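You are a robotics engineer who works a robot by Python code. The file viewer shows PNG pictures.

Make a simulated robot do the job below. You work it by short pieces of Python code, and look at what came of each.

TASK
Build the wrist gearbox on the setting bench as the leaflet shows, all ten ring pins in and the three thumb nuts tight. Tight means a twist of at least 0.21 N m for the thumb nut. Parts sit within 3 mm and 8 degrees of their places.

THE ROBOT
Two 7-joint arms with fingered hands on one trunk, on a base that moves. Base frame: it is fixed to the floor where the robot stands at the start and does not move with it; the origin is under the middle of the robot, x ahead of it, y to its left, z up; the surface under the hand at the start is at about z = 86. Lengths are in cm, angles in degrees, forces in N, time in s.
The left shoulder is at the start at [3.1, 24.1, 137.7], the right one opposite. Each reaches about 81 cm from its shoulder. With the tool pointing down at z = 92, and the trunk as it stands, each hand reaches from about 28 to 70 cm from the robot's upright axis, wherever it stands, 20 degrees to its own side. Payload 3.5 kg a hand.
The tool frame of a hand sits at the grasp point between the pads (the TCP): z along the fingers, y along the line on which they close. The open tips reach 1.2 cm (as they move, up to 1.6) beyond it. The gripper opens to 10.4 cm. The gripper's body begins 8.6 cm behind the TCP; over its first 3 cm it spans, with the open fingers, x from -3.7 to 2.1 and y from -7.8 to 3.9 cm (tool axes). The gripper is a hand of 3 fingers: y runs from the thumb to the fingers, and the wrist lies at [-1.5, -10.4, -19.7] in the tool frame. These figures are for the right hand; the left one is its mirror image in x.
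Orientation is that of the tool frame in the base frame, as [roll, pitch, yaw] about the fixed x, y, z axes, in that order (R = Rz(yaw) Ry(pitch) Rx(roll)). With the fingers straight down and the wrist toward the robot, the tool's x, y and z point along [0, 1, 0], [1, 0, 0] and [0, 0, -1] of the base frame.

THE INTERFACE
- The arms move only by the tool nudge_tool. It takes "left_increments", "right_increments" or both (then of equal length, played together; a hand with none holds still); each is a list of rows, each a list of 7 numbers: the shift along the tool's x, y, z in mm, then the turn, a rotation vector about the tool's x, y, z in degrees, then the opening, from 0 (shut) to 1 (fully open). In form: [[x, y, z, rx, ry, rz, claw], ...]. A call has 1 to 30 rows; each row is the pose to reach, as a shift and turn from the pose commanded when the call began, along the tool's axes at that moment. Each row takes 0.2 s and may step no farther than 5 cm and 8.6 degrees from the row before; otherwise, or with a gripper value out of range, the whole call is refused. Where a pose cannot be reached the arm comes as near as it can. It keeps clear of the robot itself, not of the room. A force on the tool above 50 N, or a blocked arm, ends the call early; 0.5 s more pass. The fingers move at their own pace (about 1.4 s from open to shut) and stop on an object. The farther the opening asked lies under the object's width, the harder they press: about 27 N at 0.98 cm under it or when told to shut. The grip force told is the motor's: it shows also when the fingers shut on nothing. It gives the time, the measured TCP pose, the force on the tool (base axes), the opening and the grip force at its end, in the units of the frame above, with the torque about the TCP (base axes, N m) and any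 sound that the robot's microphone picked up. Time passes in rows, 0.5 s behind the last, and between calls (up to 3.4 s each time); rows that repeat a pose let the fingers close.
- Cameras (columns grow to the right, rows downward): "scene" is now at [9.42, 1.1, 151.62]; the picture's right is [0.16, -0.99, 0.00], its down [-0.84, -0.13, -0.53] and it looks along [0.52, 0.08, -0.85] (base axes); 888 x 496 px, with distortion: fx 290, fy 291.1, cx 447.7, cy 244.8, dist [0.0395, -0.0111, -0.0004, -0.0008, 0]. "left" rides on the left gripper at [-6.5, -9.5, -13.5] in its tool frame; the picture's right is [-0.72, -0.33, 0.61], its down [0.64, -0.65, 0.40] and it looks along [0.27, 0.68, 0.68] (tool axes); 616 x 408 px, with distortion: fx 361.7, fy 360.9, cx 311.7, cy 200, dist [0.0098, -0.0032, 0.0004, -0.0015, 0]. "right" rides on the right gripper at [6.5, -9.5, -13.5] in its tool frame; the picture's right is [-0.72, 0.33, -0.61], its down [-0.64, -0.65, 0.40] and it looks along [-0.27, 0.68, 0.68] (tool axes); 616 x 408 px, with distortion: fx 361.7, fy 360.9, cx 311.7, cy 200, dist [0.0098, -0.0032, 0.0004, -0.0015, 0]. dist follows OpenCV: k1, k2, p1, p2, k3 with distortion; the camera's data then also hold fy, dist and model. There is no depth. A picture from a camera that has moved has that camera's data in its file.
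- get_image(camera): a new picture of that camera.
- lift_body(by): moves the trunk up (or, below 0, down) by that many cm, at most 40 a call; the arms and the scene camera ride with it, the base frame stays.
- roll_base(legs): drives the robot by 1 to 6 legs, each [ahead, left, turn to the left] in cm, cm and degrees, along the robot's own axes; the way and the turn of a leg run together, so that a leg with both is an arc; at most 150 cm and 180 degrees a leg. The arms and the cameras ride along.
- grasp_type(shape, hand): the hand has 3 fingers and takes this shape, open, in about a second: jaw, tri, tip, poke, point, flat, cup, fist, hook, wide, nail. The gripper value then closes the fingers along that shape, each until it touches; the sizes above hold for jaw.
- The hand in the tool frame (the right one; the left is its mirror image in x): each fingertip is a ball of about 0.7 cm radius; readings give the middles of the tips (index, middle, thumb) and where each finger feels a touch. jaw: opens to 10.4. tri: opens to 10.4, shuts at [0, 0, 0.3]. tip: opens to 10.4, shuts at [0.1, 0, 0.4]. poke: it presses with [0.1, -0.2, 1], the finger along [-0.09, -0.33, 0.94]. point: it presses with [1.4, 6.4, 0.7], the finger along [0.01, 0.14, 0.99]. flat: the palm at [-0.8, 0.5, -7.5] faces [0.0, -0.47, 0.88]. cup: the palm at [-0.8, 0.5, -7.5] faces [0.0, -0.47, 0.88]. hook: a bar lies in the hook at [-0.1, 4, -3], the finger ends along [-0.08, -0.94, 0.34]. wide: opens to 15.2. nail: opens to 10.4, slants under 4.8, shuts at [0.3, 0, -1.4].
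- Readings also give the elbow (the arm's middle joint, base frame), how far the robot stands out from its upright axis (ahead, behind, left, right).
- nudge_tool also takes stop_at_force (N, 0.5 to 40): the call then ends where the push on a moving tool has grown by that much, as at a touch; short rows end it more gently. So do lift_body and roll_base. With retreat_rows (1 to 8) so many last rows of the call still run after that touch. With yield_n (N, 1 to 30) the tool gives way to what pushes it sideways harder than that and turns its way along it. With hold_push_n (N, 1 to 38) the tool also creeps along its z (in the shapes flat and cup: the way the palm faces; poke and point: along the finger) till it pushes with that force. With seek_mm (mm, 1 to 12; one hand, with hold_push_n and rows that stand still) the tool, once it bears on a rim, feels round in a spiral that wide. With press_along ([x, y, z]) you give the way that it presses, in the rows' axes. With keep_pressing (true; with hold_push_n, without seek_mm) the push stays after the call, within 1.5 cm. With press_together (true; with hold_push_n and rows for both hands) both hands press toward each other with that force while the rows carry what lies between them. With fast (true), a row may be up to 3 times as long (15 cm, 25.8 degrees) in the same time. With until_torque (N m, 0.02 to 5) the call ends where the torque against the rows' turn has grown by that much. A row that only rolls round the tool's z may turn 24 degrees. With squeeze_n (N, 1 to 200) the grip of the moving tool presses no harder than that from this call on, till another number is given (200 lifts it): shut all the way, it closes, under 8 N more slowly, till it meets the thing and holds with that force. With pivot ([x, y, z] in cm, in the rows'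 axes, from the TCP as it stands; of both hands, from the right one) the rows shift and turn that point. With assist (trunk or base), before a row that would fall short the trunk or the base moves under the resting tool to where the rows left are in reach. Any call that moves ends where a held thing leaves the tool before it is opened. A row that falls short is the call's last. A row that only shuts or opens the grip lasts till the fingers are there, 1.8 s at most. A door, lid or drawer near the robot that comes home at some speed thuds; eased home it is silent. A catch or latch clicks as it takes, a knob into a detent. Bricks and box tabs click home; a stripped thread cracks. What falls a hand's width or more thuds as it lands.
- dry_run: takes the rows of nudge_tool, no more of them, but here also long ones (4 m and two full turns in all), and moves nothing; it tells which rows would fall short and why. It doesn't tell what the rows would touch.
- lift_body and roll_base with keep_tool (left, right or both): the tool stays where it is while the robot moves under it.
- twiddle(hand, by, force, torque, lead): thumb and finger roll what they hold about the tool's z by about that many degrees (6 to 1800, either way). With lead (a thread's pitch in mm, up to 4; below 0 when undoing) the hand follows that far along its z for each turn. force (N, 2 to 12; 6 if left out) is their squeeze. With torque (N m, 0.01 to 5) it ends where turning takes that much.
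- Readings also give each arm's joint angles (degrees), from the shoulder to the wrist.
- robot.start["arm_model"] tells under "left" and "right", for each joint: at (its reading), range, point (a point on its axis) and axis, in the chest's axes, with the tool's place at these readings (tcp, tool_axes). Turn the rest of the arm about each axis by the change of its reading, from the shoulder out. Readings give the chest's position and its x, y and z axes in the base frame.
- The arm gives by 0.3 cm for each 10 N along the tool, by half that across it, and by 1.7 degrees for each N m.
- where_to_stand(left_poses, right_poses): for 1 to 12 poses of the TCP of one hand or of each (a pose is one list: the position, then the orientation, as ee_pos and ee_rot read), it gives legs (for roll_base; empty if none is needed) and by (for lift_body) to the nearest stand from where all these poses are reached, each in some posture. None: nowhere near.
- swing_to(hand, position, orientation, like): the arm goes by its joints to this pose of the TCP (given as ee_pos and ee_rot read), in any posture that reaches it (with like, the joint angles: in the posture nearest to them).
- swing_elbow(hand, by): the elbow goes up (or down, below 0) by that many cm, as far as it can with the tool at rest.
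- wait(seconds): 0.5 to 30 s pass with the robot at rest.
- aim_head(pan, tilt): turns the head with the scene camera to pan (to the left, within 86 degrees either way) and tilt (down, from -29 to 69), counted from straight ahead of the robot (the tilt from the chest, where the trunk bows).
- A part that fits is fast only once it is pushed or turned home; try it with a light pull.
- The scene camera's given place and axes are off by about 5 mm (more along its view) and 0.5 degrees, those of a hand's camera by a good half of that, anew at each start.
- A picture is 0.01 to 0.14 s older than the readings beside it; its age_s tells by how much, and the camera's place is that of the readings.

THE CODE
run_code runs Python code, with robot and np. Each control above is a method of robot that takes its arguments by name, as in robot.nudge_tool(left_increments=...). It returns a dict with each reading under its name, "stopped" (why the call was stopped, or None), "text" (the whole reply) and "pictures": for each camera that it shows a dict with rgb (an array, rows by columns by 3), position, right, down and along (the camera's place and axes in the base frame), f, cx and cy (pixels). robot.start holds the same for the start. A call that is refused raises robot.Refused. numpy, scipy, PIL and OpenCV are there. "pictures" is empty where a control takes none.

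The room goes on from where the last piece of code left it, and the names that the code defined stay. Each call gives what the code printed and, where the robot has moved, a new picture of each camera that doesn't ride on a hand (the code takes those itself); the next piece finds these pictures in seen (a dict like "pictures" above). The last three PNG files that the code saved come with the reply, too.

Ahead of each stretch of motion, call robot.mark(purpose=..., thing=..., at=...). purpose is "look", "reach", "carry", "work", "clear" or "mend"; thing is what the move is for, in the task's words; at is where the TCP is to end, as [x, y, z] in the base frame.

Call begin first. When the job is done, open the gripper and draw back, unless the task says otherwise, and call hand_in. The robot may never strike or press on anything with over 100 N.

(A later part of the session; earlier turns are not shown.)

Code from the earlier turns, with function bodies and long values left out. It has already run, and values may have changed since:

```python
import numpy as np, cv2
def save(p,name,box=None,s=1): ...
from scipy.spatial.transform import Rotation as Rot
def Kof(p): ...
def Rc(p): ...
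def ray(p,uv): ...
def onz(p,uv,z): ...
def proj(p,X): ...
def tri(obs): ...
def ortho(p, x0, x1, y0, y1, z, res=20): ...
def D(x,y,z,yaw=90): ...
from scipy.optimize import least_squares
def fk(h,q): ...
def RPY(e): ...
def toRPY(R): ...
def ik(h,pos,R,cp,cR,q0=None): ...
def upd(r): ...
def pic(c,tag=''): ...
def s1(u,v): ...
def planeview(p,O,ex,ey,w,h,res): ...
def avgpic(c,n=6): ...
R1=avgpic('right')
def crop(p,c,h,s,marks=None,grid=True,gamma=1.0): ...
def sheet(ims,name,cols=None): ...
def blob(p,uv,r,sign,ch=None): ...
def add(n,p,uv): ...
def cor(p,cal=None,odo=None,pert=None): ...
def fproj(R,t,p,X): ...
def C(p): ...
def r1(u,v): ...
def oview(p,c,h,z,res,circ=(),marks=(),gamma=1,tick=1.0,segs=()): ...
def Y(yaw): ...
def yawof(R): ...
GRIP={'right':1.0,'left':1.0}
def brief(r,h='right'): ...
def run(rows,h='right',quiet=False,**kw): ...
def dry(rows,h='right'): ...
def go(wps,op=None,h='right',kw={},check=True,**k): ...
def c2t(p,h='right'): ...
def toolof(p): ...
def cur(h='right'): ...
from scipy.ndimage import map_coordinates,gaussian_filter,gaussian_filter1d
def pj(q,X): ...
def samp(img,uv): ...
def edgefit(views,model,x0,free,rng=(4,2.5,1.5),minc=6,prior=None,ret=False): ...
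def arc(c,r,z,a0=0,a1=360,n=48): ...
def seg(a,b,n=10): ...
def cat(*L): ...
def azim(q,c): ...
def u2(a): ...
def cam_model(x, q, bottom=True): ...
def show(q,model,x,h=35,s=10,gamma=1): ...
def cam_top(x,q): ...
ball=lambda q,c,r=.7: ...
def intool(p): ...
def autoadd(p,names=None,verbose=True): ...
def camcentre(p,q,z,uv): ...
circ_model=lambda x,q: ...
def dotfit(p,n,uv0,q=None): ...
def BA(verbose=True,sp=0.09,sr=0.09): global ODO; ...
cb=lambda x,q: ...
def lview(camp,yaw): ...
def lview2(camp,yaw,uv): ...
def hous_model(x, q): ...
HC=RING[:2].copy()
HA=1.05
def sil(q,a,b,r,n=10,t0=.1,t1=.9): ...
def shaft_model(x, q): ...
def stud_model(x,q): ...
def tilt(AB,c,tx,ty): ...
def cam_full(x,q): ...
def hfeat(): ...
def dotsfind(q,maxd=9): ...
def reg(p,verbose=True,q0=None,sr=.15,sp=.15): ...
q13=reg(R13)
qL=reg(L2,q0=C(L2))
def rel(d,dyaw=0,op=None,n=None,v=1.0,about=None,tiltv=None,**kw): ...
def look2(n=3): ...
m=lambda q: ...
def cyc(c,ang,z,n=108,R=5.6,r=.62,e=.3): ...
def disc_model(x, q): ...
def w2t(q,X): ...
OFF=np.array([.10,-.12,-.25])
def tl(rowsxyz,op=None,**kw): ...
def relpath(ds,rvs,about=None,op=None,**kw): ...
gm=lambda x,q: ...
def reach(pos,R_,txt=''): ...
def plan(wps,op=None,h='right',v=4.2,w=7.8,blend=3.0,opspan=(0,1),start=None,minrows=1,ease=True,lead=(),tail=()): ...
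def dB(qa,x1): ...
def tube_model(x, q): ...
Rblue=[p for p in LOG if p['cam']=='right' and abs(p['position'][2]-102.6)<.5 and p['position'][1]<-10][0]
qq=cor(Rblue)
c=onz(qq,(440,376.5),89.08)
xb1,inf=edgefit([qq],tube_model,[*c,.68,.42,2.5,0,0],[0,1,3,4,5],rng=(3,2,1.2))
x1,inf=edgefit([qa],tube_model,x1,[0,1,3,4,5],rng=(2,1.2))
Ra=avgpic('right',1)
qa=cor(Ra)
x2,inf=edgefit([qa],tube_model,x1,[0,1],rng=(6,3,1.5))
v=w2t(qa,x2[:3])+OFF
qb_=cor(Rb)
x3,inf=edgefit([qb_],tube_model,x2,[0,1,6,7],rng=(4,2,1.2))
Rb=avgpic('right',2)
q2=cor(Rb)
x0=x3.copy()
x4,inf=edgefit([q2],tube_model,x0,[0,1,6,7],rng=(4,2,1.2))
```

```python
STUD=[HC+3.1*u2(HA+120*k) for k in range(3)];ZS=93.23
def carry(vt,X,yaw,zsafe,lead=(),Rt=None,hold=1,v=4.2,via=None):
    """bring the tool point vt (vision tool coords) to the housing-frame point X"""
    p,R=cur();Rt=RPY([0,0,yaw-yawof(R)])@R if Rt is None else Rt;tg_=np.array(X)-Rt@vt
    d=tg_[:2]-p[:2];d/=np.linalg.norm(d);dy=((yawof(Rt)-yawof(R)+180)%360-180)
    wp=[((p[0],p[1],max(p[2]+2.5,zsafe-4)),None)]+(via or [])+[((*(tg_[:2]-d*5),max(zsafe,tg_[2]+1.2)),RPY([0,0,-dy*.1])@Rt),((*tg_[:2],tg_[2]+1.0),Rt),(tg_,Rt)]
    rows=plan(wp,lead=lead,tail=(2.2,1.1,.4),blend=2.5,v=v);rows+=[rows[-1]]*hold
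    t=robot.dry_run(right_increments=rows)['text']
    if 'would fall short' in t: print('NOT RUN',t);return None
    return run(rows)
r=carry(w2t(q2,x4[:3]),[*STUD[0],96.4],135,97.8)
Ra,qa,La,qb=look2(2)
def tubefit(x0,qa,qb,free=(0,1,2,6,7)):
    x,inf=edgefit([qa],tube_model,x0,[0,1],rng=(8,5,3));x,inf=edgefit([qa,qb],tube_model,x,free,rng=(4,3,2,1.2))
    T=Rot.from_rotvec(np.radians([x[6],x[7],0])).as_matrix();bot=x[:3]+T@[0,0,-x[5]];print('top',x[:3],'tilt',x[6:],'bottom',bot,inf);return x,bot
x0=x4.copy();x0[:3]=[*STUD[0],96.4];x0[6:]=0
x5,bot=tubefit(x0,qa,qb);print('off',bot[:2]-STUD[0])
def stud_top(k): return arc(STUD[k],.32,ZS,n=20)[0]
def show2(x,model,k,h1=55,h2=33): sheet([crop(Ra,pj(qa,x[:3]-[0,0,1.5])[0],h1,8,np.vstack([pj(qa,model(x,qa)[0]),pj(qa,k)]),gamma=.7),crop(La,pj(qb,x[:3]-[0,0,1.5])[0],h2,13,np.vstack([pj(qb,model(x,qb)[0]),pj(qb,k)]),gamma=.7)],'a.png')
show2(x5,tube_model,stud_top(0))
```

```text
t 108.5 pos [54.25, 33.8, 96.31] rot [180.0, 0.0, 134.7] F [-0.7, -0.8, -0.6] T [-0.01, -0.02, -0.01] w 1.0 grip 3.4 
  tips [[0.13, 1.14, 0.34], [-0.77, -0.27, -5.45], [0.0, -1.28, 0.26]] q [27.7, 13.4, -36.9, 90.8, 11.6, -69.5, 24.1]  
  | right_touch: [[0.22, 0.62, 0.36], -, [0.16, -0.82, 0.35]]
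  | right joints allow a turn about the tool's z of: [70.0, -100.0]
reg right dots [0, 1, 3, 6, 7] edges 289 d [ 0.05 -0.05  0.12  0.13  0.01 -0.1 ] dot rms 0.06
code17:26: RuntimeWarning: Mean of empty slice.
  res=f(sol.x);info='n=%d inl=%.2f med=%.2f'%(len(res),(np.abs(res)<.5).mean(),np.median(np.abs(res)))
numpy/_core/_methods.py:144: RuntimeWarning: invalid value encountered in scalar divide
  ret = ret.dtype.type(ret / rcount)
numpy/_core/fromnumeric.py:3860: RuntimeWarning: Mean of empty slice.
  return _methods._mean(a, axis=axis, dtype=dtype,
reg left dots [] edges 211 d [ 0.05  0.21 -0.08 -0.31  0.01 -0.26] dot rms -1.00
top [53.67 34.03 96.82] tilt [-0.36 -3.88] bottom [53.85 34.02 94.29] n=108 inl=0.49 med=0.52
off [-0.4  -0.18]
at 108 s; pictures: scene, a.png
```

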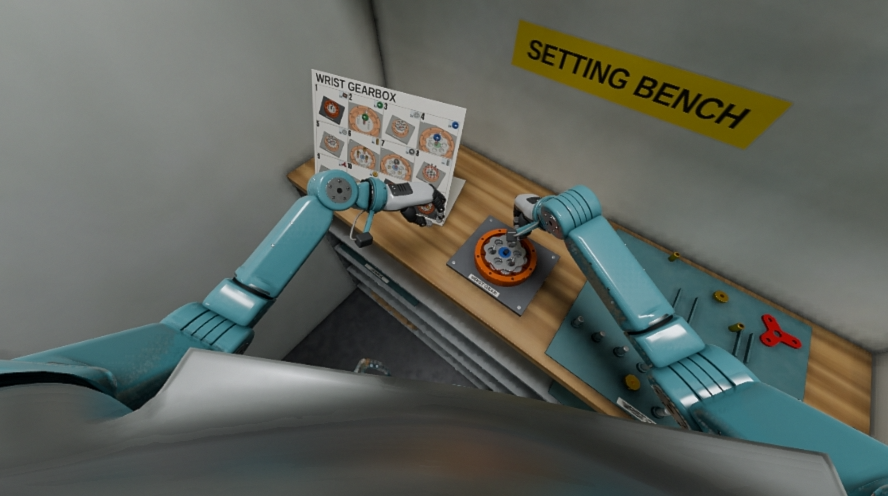

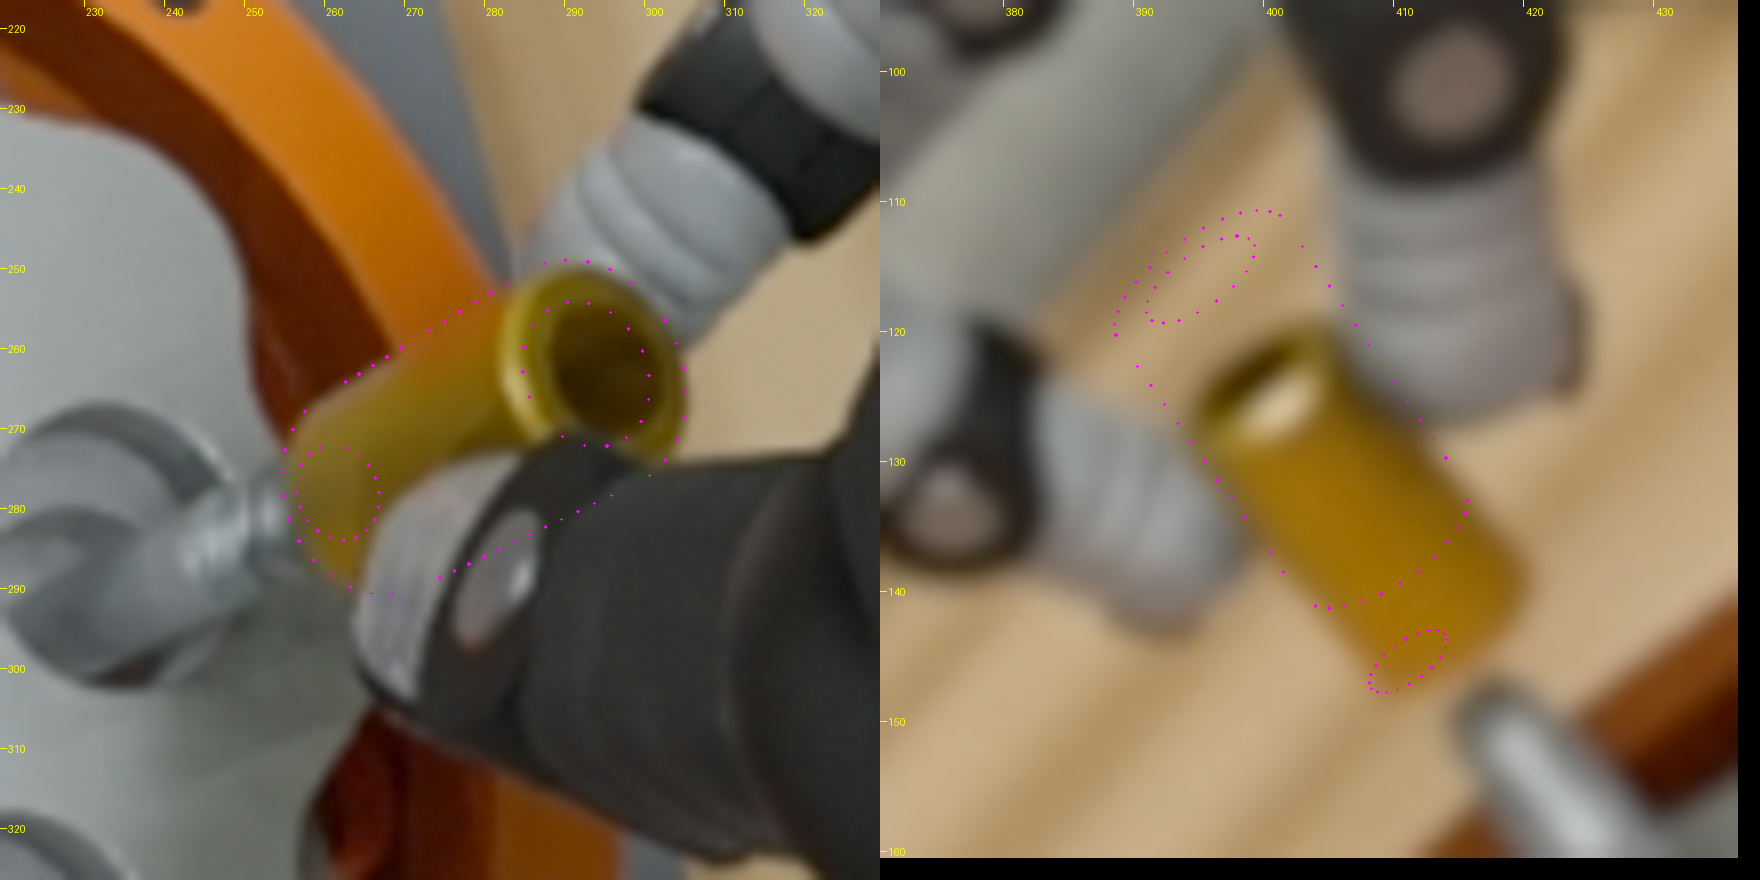

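```python
import warnings;warnings.filterwarnings('ignore')
_df=dotsfind
def dotsfind(q,maxd=9): return {} if q['cam']=='left' else _df(q,maxd)
def look2(n=3,verbose=False):
    a=avgpic('right',n);b=avgpic('left',n);qa=reg(a,verbose);qb=reg(b,verbose,q0=dict(qL,rgb=b['rgb']),sr=.04,sp=.03)
    if np.abs(qa['dx'][3:]).max()>.35 or np.abs(qb['dx'][3:]).max()>.06: print('check reg',qa['dx'],qb['dx'])
    return a,qa,b,qb
qb=reg(La,q0=dict(qL,rgb=La['rgb']),sr=.04,sp=.03)
x5,bot=tubefit(x0,qa,qb);print('off',bot[:2]-STUD[0])
def stud1(x,q): return cat(sil(q,[x[0],x[1],92.0],[x[0],x[1],93.1],x[3],10),arc(x[:2],x[4],x[2],azim(q,x)+100,azim(q,x)+260,10))
for k in range(3):
    xx,inf=edgefit([C(R1),q13,qL],stud1,[*STUD[k],93.2,.39,.34],range(5),rng=(2,1.2));print(k,xx[:2]-STUD[k],xx[2:],inf)
show2(x5,tube_model,stud_top(0))
```

```text
reg left dots [] edges 391 d [ 0.   -0.    0.02 -0.    0.02  0.  ] dot rms -1.00
top [54.07 34.1  96.36] tilt [ 0.44 -2.14] bottom [54.17 34.12 93.83] n=123 inl=0.45 med=0.58
off [-0.08 -0.08]
0 [0.07 0.03] [93.02  0.46  0.4 ] n=52 inl=0.73 med=0.17
1 [0.02 0.04] [93.19  0.41  0.32] n=83 inl=0.76 med=0.16
2 [-0.    0.01] [93.24  0.41  0.31] n=89 inl=0.74 med=0.25
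at 108 s; pictures: a.png
```

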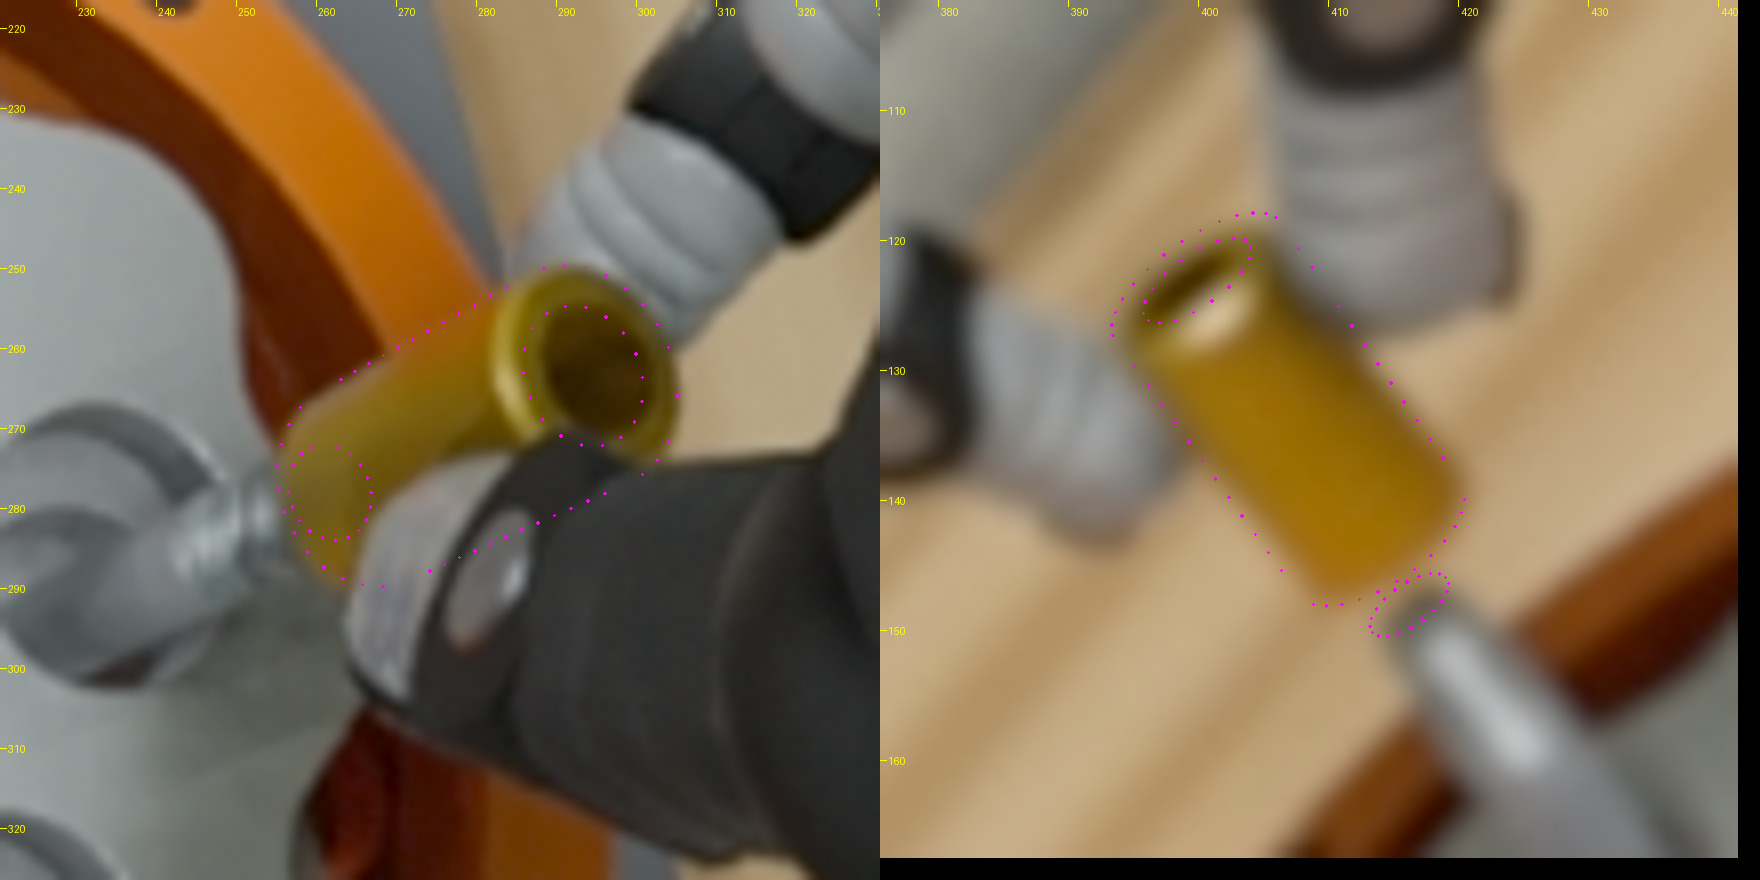

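```python
def tube_model(x,q):
    c=x[:2];a=azim(q,c);ch=.06
    return tilt(cat(arc(c,x[3]-ch,x[2],a+110,a+250,12),arc(c,x[4],x[2],n=18),sil(q,[*c,x[2]],[*c,x[2]-x[5]],x[3],14),arc(c,x[3]-ch*.3,x[2]-x[5]+ch*.7,a-65,a+65,12)),x[:3],x[6],x[7])
xx=x5.copy();xx[3:6]=[.66,.41,2.45]
xx,inf=edgefit([qa,qb],tube_model,xx,range(8),rng=(2,1.5,1));print(xx,inf)
T=Rot.from_rotvec(np.radians([xx[6],xx[7],0])).as_matrix();bot=xx[:3]+T@[0,0,-xx[5]];print(bot,bot[:2]-STUD[0])
stud2=lambda x,q:sil(q,[x[0],x[1],90.5],[x[0],x[1],93.0],x[2],16)
xs0,inf=edgefit([qa,qb],stud2,[*STUD[0],.4],range(3),rng=(2,1.2),minc=4);print(xs0[:2]-STUD[0],xs0[2],inf)
x5=xx;show2(x5,tube_model,np.vstack([stud2(xs0,qa)[0],stud2(xs0,qb)[0]]))
```

```text
[54.14 34.18 96.31  0.62  0.54  2.46 -1.    4.26] n=112 inl=0.79 med=0.18
[53.96 34.13 93.86] [-0.28 -0.07]
[-0.03 -0.01] 0.3970923188360933 n=60 inl=0.63 med=0.27
at 108 s; pictures: a.png
```

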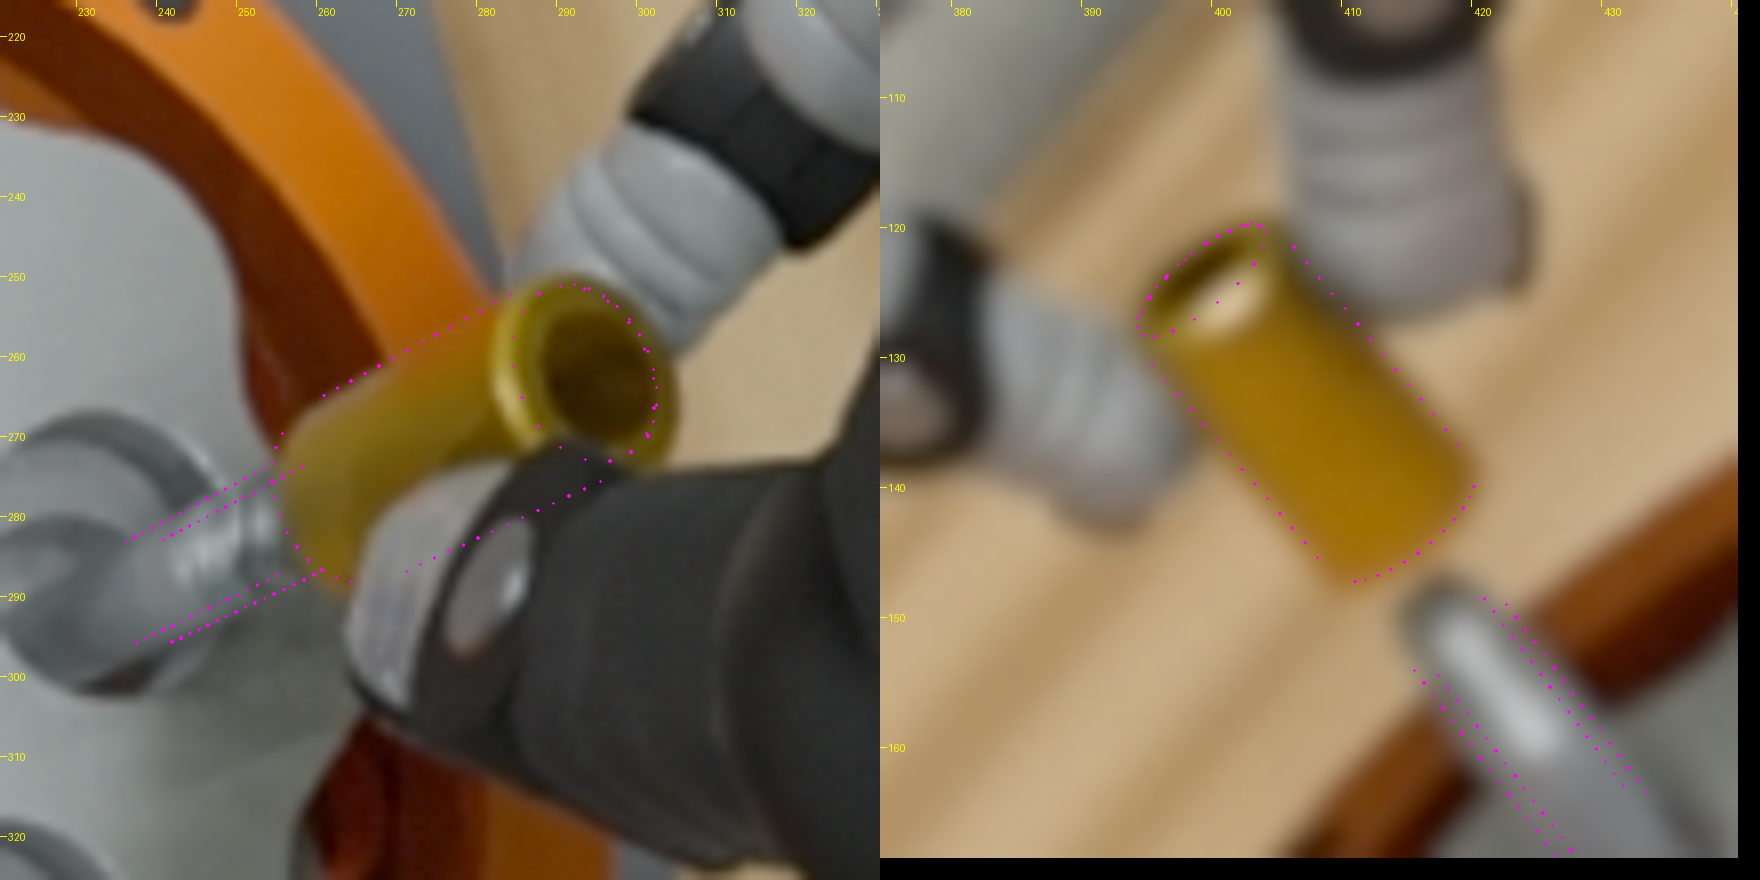

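```python
def edgefit(views,model,x0,free,rng=(4,2.5,1.5),minc=6,prior=None,extra=None):
    x=np.array(x0,float);free=list(free)
    imgs=[np.sqrt(q['rgb'].astype(float))*16 for q in views]
    for R_ in rng:
        data=[]
        for q,img in zip(views,imgs):
            A,B=model(x,q);a=pj(q,A);b=pj(q,B);t=b-a;t/=np.linalg.norm(t,axis=1)[:,None];n=np.c_[-t[:,1],t[:,0]]
            s=np.arange(-R_-1,R_+1.01,.125)
            pr=sum(samp(img,a[:,None]+n[:,None]*s[None,:,None]+t[:,None]*k) for k in(-.7,0,.7))/3
            g=np.linalg.norm(gaussian_filter1d(pr,5,axis=1,order=1,mode='nearest'),axis=2)*8
            g2=g*(np.abs(s)<=R_);k=g2.argmax(1);pk=g2.max(1)
            ok=(pk>minc)&(np.abs(s[k])<R_-.1)&(a[:,0]>2)&(a[:,1]>2)&(a[:,0]<img.shape[1]-3)&(a[:,1]<img.shape[0]-3)
            if 'mask' in q: ok&=~q['mask'][np.clip(a[:,1].astype(int),0,img.shape[0]-1),np.clip(a[:,0].astype(int),0,img.shape[1]-1)]
            data.append((a+n*s[k][:,None],n,ok))
        def f(z,raw=False):
            xx=x.copy();xx[free]=z
            r=np.concatenate([((pj(q,model(xx,q)[0])-e)*n).sum(1)[ok] for q,(e,n,ok) in zip(views,data)])
            if raw: return r
            o=[np.sign(r)*np.sqrt(np.log1p((r/.4)**2))]
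            if prior: o.append(np.array([(xx[i]-m)/sd for i,(m,sd) in prior.items()]))
            if extra: o.append(np.ravel(extra(xx)))
            return np.concatenate(o+[(z-x[free])*1e-4])
        sol=least_squares(f,x[free]);x[free]=sol.x
    res=f(sol.x,True);info='n=%d inl=%.2f med=%.2f'%(len(res),(np.abs(res)<.5).mean(),np.median(np.abs(res))) if len(res) else 'n=0'
    return x,info
def tube_out(x,q):
    c=x[:2];a=azim(q,c);ch=.06
    return tilt(cat(arc(c,x[3]-ch*.4,x[2]-ch*.6,a+110,a+250,12),sil(q,[*c,x[2]],[*c,x[2]-x[5]],x[3],14),arc(c,x[3]-ch*.4,x[2]-x[5]+ch*.6,a-65,a+65,12)),x[:3],x[6],x[7])
def boremid(p,uv,r=11):
    return blob(p,uv,r,-1,(1,1,0))
def thumbmask(q):
    """grey/black (finger) pixels do not count as outline of a brass part"""
    return q
uvb=blob(Ra,(295.3,263),9.5,-1,(1,1,0));print(uvb)
uvb=np.array([295.3,263.0])
for R_,h in ((.65,2.45),(.63,2.42)):
    x0=np.array([54.2,34.15,96.25,R_,.41,h,0,0])
    xx,inf=edgefit([qa,qb],tube_out,x0,[0,1,2,6,7],rng=(2.5,1.5,1),extra=lambda x:(pj(qa,x[:3])[0]-uvb)/.15)
    T=Rot.from_rotvec(np.radians([xx[6],xx[7],0])).as_matrix();bot=xx[:3]+T@[0,0,-xx[5]];print(xx,inf,bot,bot[:2]-STUD[0])
x5=xx;show2(x5,tube_out,stud_top(0))
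```

```text
[295.21 264.49]
[54.25 34.13 96.29  0.65  0.41  2.45 -0.48  5.64] n=91 inl=0.73 med=0.27 [54.01 34.11 93.85] [-0.23 -0.1 ]
[54.25 34.13 96.28  0.63  0.41  2.42 -0.02  6.67] n=84 inl=0.81 med=0.24 [53.97 34.13 93.88] [-0.28 -0.07]
at 108 s; pictures: a.png
```

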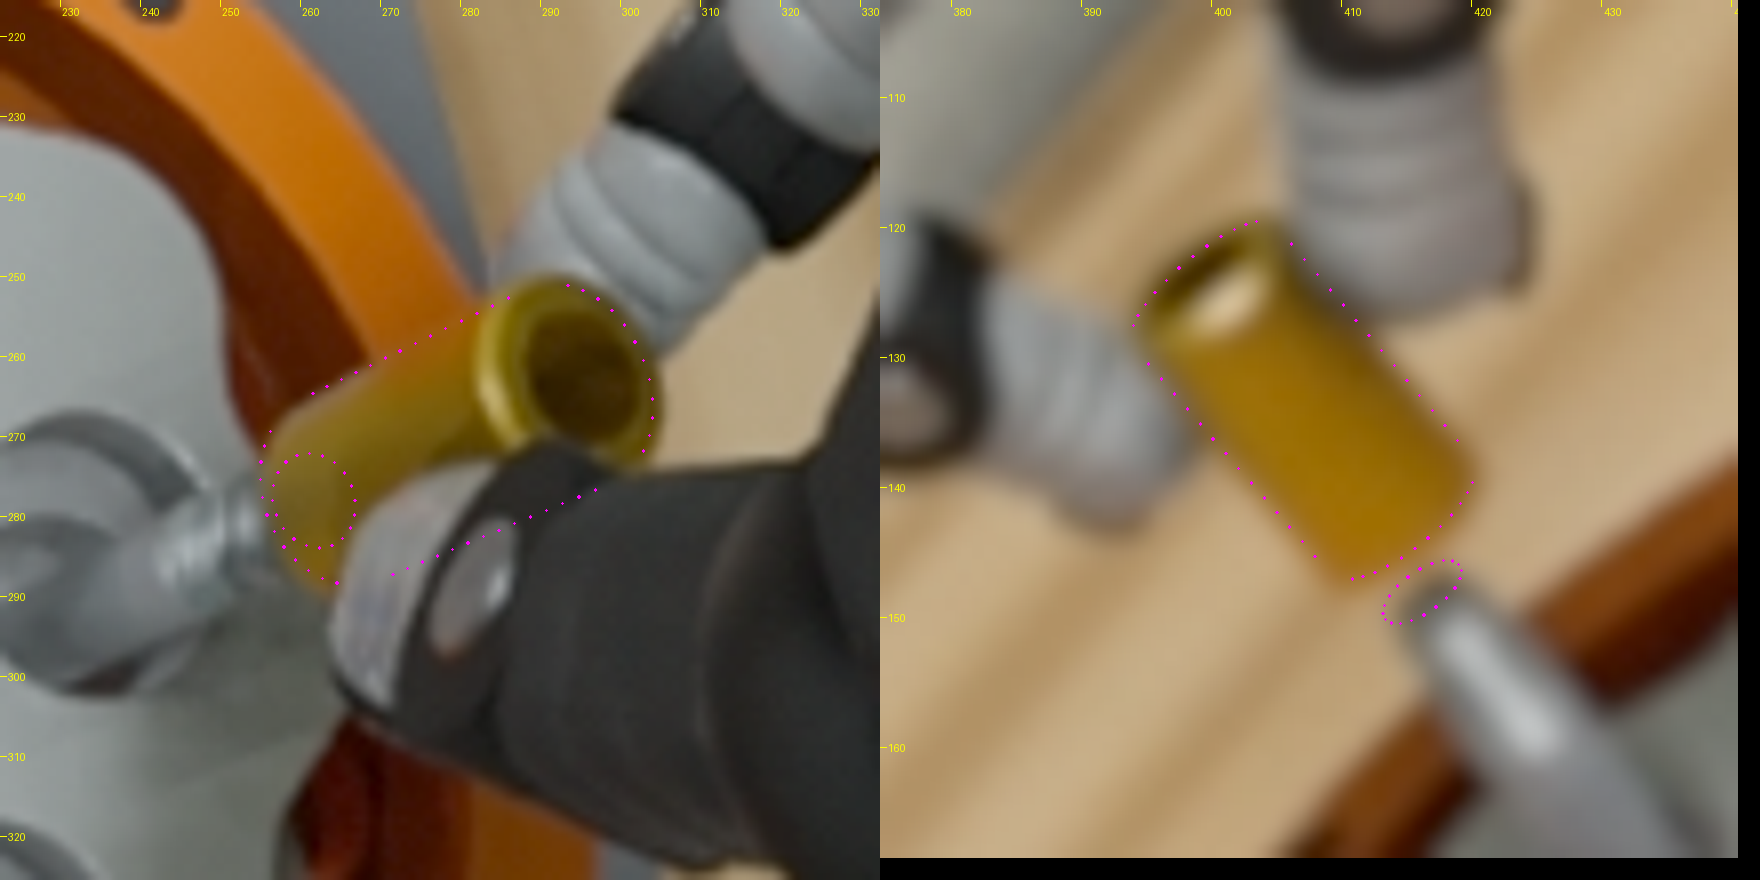

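```python
p,R=cur();ab=R@w2t(qa,[54.1,34.11,93.85])
zs=[-.2,-.4,-.55,-.7,-.85,-1.05,-1.35,-1.7]
r=relpath([[.12,.09,z] for z in zs],[[0,-2.5,0]]*len(zs),ab,stop_at_force=2.5)
z0=qa['position'][2]
Ra,qa,La,qb=look2(2)
x0=x5.copy();x0[:2]=STUD[0];x0[2]+=qa['position'][2]-z0;x0[6:]=0
xx,inf=edgefit([qa,qb],tube_out,x0,[0,1,2,6,7],rng=(4,2.5,1.5,1));print(xx,inf)
show2(xx,tube_out,stud_top(0))
```

```text
t 110.4 pos [54.27, 34.03, 94.7] rot [178.1, 1.5, 135.0] F [-0.3, -0.5, 0.5] T [0.01, 0.0, 0.0] w 1.0 grip 3.6 
  tips [[0.13, 1.14, 0.34], [-0.77, -0.27, -5.45], [0.0, -1.28, 0.26]] q [26.2, 13.1, -38.0, 88.8, 8.1, -65.1, 24.7]  
  | right_touch: [[0.22, 0.53, 0.41], -, [0.2, -0.86, 0.31]]
  | right joints allow a turn about the tool's z of: [60.0, -100.0]
[54.17 34.37 94.6   0.63  0.41  2.42 -2.63  1.67] n=81 inl=0.85 med=0.17
at 110 s; pictures: scene, a.png
```

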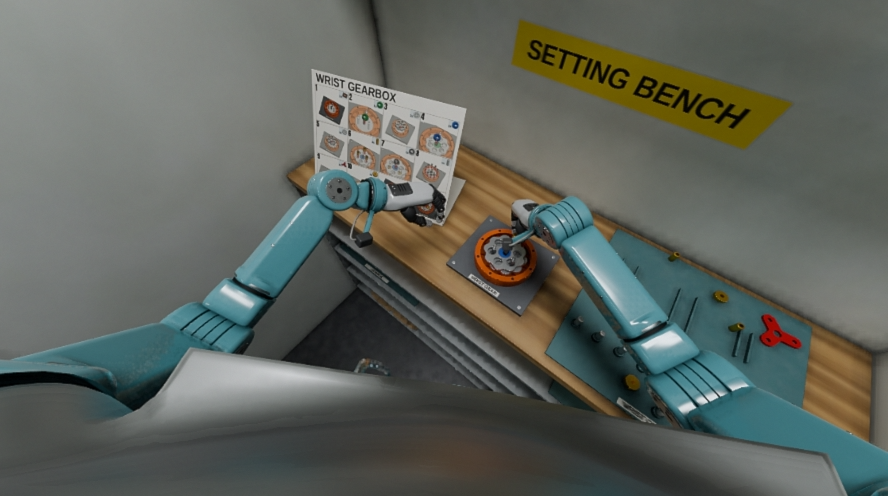

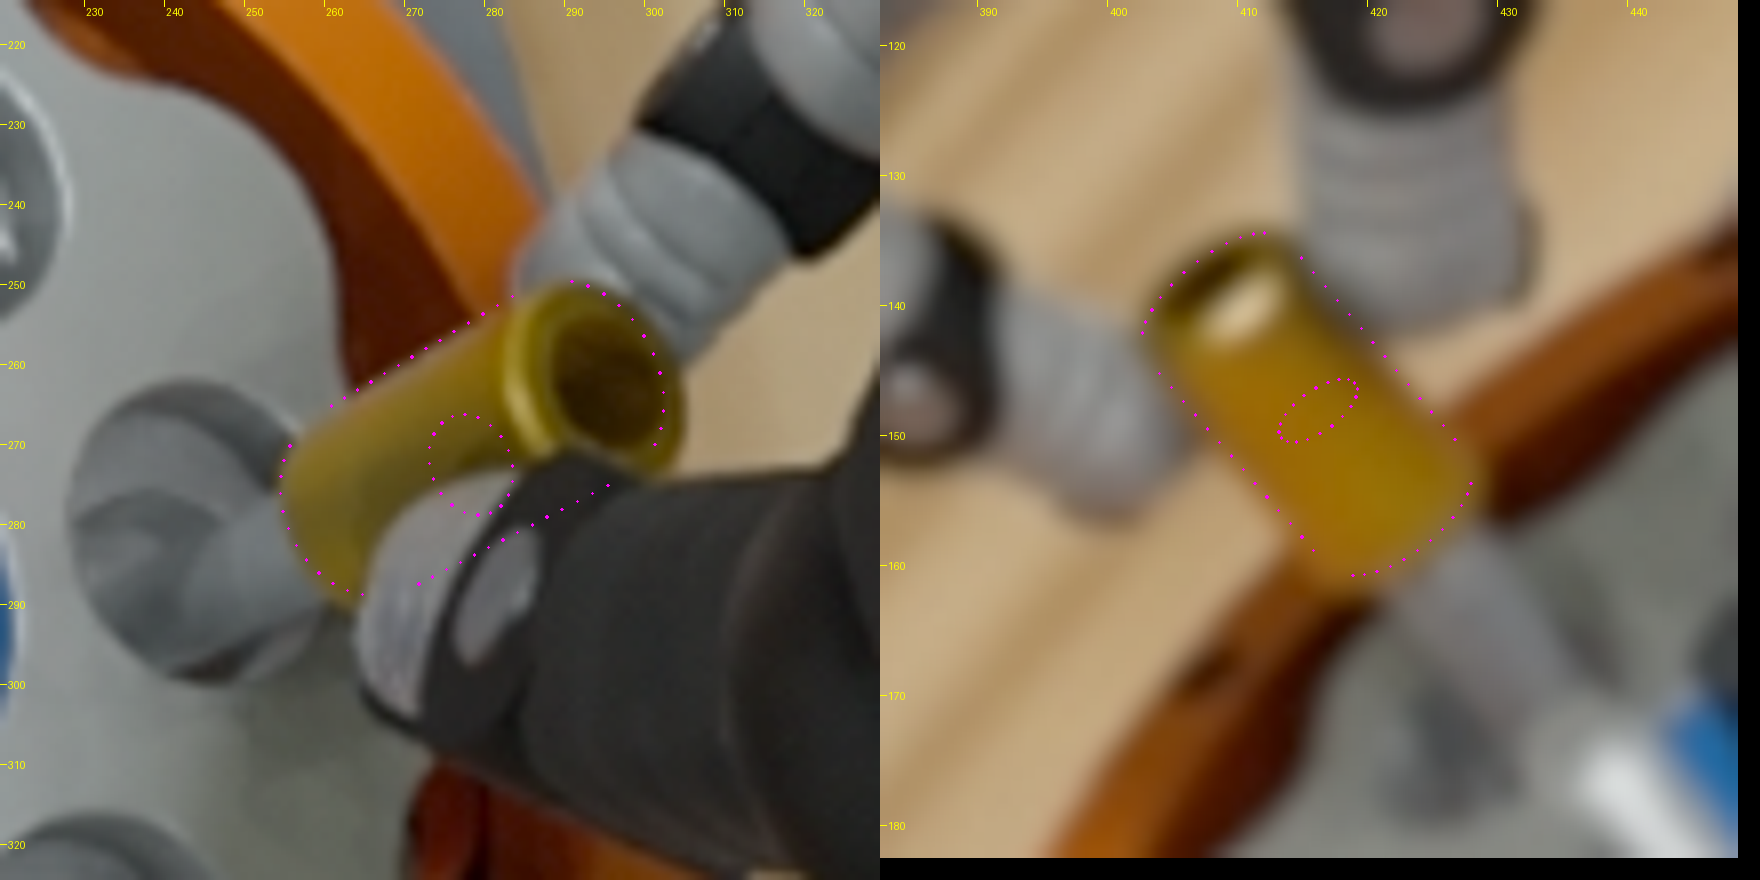

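```python
zs=[-.4,-.85,-1.3,-1.75,-2.2,-2.5,-2.7]
r=relpath([[0,-.06,z] for z in zs],[[0,0,0]]*len(zs),stop_at_force=3)
if not r['stopped']:
    robot.mark(purpose="clear",thing="first bush",at=[54.3,34,95.5])
    r=relpath([[0,0,0],[0,0,0.1],[0,0,.6],[0,0,1.8],[0,0,3.4]],[[0,0,0]]*5,op=.24,quiet=True)
Ra,qa,La,qb=look2(2)
x0=xx.copy();x0[:3]=[*STUD[0],91.1];x0[6:]=0
xx,inf=edgefit([qa,qb],tube_out,x0,[2],rng=(3,1.5,1));print(xx,inf)
show2(xx,tube_out,stud_top(0))
```

```text
t 112.3 pos [54.32, 33.79, 92.06] rot [178.0, 1.6, 135.0] F [0.4, 0.3, -0.5] T [0.05, 0.03, 0.02] w 1.0 grip 3.1 
  tips [[0.13, 1.14, 0.34], [-0.77, -0.27, -5.45], [0.0, -1.28, 0.26]] q [25.1, 12.5, -38.4, 84.5, 7.0, -60.1, 24.8]  
  | right_touch: [[0.28, 0.66, 0.44], -, [0.27, -0.69, 0.37]]
  | right joints allow a turn about the tool's z of: [50.0, -90.0]
[54.25 34.2  91.16  0.63  0.41  2.42  0.    0.  ] n=52 inl=0.48 med=0.50
at 115 s; pictures: scene, a.png
```

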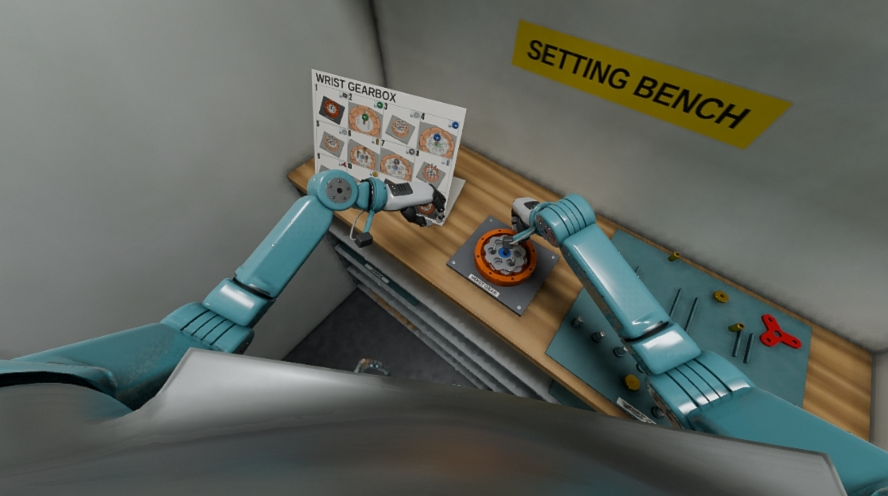

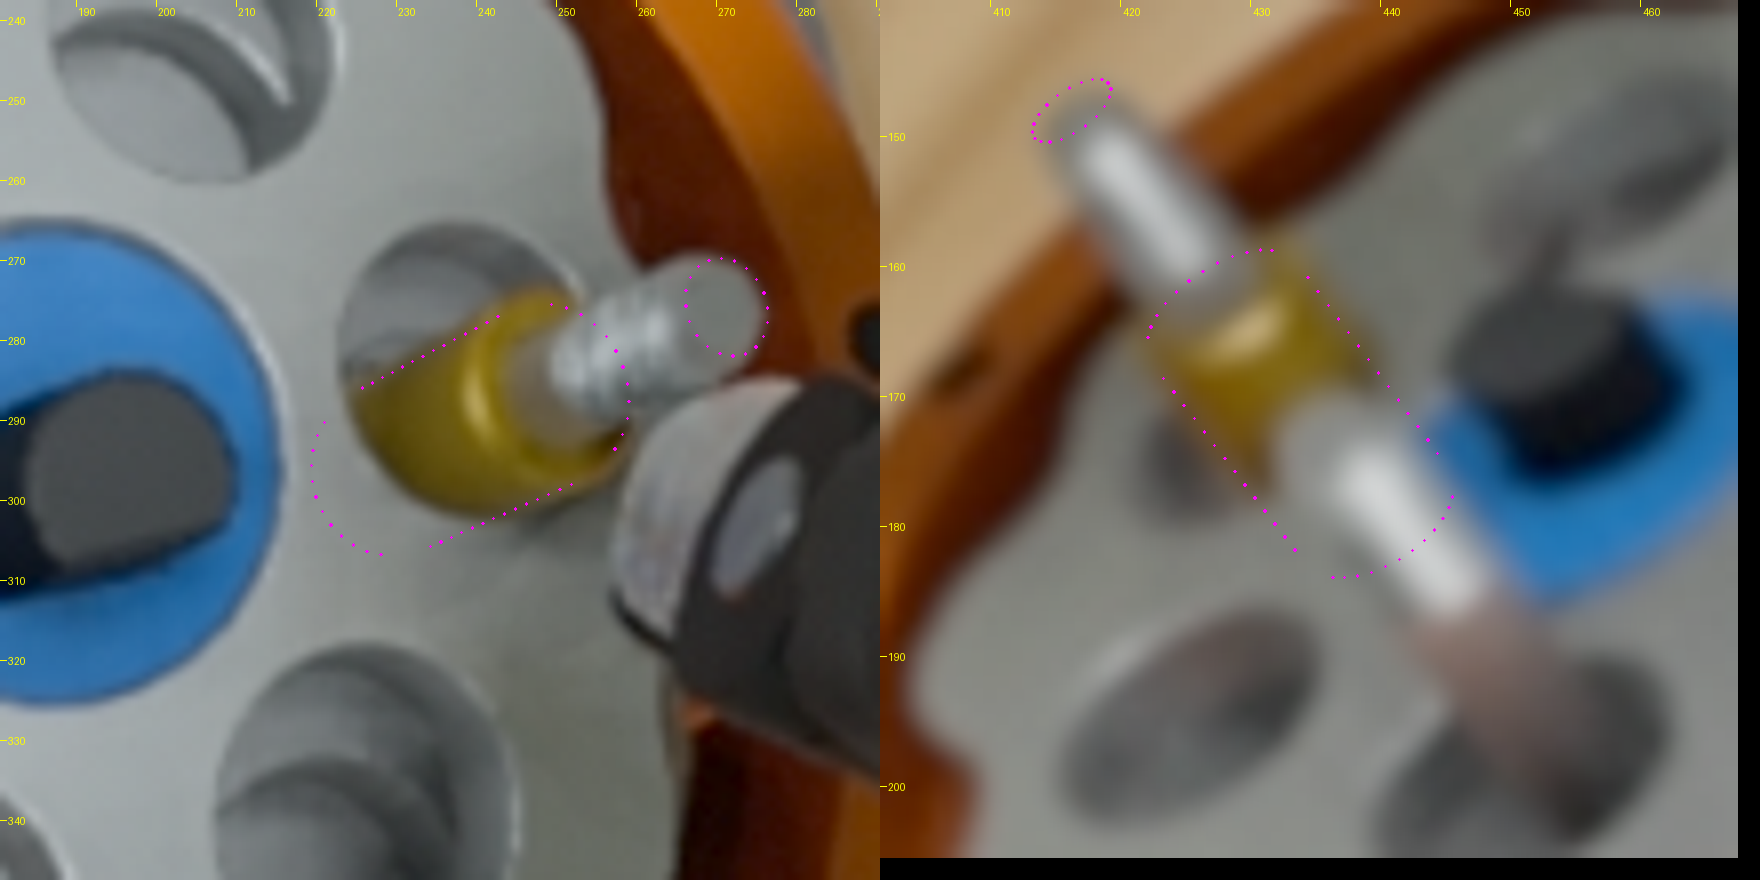

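```python
TUBE=np.array([0,0,89.03,.655,.41,2.47,0,0])
def hover(xy,z,yaw,op,zsafe=96.5,hold=1,opspan=(0.05,.6),Rt=None,via=None):
    p,R=cur();Rt=Y(yaw) if Rt is None else Rt;d=np.array(xy)-p[:2];L=np.linalg.norm(d);d/=L;dy=((yawof(Rt)-yawof(R)+180)%360-180)
    wp=[((*(p[:2]+d*min(5,L/3)),max(zsafe,p[2]+.5)),RPY([0,0,dy*.12])@R)]+(via or [])+[((*(np.array(xy)-d*3),z+2.6),RPY([0,0,-dy*.08])@Rt),((*xy,z),Rt)]
    rows=plan(wp,op=op,opspan=opspan,tail=(2.2,1.1,.4),blend=2.5);rows+=[rows[-1]]*hold
    t=robot.dry_run(right_increments=rows)['text']
    if 'would fall short' in t: print('NOT RUN',t);return None
    return run(rows)
def findtube(xy):
    global Ra,qa
    Ra=avgpic('right',2);qa=cor(Ra);x0=TUBE.copy();x0[:2]=xy
    # coarse search on the yellow mask
    a=Ra['rgb'].astype(float);yel=(a[...,0]+a[...,1])/2-a[...,2]*1.5-4;yel=(yel>0)&(a[...,0]>a[...,1]*.8)&(a[...,0]<a[...,1]*1.5)
    best=None
    for dx in np.arange(-.9,.91,.1):
        for dy in np.arange(-.9,.91,.1):
            c=x0[:2]+[dx,dy];o=pj(qa,np.vstack([arc(c,x0[3],x0[2],n=12)[0],arc(c,x0[3],x0[2]-x0[5],n=12)[0]]))
            M=np.zeros(yel.shape,np.uint8);cv2.fillConvexPoly(M,cv2.convexHull((o*16).astype(np.int32)),1,shift=4);s=yel[M>0].sum()
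            if best is None or s>best[0]: best=(s,c)
    x0[:2]=best[1]
    x1,inf=edgefit([qa],tube_model,x0,[0,1],rng=(3,2,1.2));v=w2t(qa,x1[:3])+OFF;print(x1[:3],inf,'in tool',v)
    sheet([show(qa,tube_model,x1,50,7,gamma=.7)],'a.png');return x1,v
robot.mark(purpose="reach",thing="second bush",at=[67.9,-14.1,89.1])
r=hover((67.9,-14.15),91.8,95,.26)
if r: x1,v=findtube((68.1,-14.1))
```

```text
t 117.9 pos [67.96, -14.32, 92.03] rot [179.7, 0.2, 95.0] F [0.5, 0.0, 0.0] T [0.01, 0.04, -0.02] w 2.67 grip 0.0 
  tips [[-0.04, 2.03, 0.4], [-0.87, -0.43, -4.69], [0.03, -2.09, 0.29]] q [-11.1, 53.4, 4.3, 82.7, 39.4, -41.5, 25.4]  
  | right joints allow a turn about the tool's z of: [120.0, -20.0]
[ 68.67 -14.39  89.03] n=53 inl=0.53 med=0.48 in tool [-0.09  0.37  2.76]
at 118 s; pictures: scene, a.png
```

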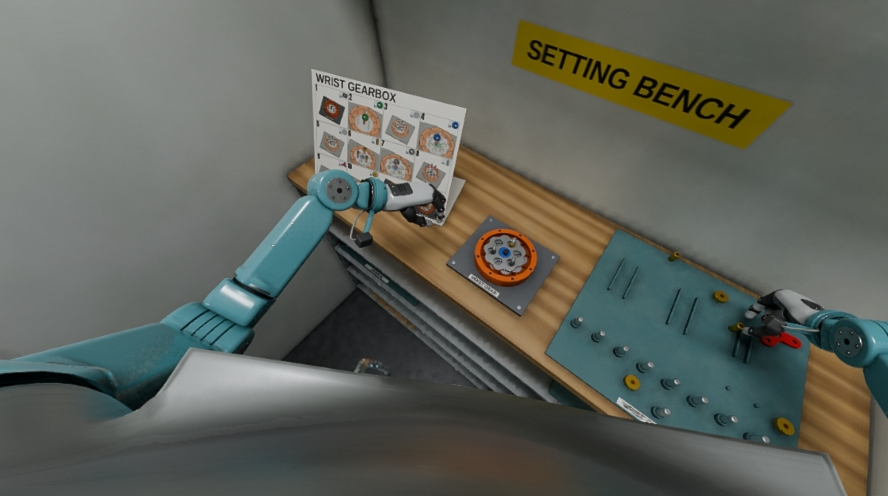

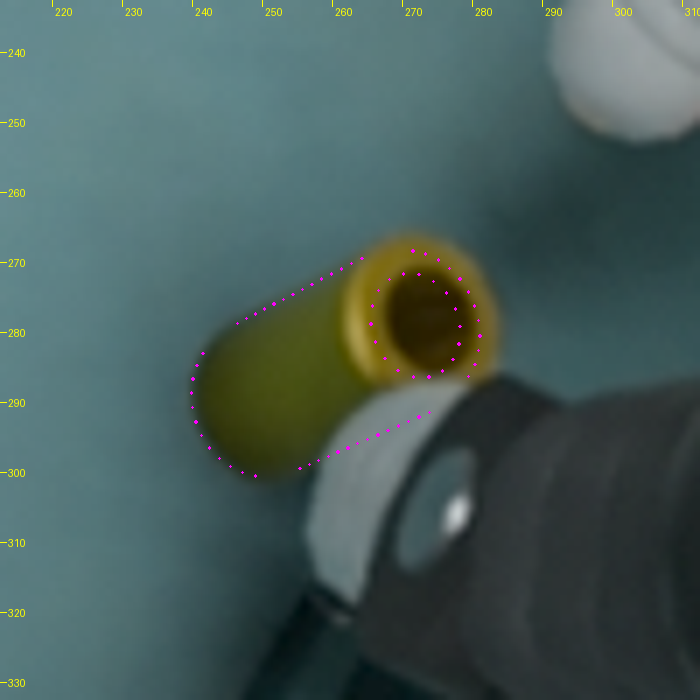

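```python
def tube_model(x,q):
    c=x[:2];a=azim(q,c);ch=.04
    return tilt(cat(arc(c,x[3]-ch*.4,x[2]-ch*.6,a+100,a+260,14),arc(c,x[4],x[2],n=18),sil(q,[*c,x[2]],[*c,x[2]-x[5]],x[3],14),arc(c,x[3]-ch*.4,x[2]-x[5]+ch*.6,a-65,a+65,12)),x[:3],x[6],x[7])
x0=x1.copy();x0[2]+=.13;x0[5]+=.13
x2,inf=edgefit([qa],tube_model,x0,[0,1,3,4,5],rng=(3,2,1.2));v=w2t(qa,x2[:3])+OFF;print(x2,inf,v,toolof(Ra)[0])
sheet([show(qa,tube_model,x2,50,7,gamma=.7)],'b.png')
TUBE=np.array([0,0,89.1,.66,.41,2.56,0,0])
def picktube(v,x1,depth=-.28,sq=8):
    global Ra,qa
    d=np.array([v[0]-.1,v[1]+.05,v[2]-depth]);r=tl([(*(d[:2]*.7),d[2]*.3),(*d[:2],d[2]*.65),(*d[:2],d[2]*.9),d],quiet=True)
    Ra=avgpic('right',1);qa=cor(Ra);x2,inf=edgefit([qa],tube_model,x1,[0,1],rng=(6,3,1.5));v=w2t(qa,x2[:3])+OFF;print('before closing',v,inf)
    dx=float(np.clip(v[0]-.1,-.4,.4)) if abs(v[0]-.1)>.1 else 0
    r=run([[dx*10,0,0,0,0,0,GRIP['right']*.8],[dx*10,0,0,0,0,0,0]] if dx else [[0,0,0,0,0,0,0]],squeeze_n=sq)
    Ra=avgpic('right',2);qa=cor(Ra);x3,inf=edgefit([qa],tube_model,x2,[0,1],rng=(5,3,1.5));print('held',w2t(qa,x3[:3])+OFF,inf)
    sheet([show(qa,tube_model,x3,50,7,gamma=.7)],'a.png');return x3
x3=picktube(v,x2)
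```

```text
[ 68.7  -14.43  89.16   0.69   0.42   2.58   0.     0.  ] n=65 inl=0.82 med=0.16 [-0.14  0.4   2.63] [ 68.14 -14.22  92.03]
before closing [ 0.11 -0.15 -0.18] n=59 inl=0.75 med=0.20
t 120.5 pos [68.63, -14.38, 89.13] rot [179.6, 0.3, 95.0] F [-0.5, 0.2, 1.5] T [-0.01, 0.03, 0.01] w 0.79 grip 8.0 
  tips [[0.17, 0.83, 0.41], [-0.88, -0.29, -5.05], [-0.04, -1.53, 0.34]] q [-6.4, 50.8, 0.4, 75.4, 39.5, -37.4, 21.8]  
  | right_mean force: [0.11, -0.12, 0.19]
  | right_touch: [[0.11, 0.39, 0.33], -, [0.1, -0.92, 0.28]]
  | right joints allow a turn about the tool's z of: [110.0, -10.0]
held [ 0.14 -0.18 -0.21] n=53 inl=0.70 med=0.28
at 120 s; pictures: scene, b.png, a.png
```

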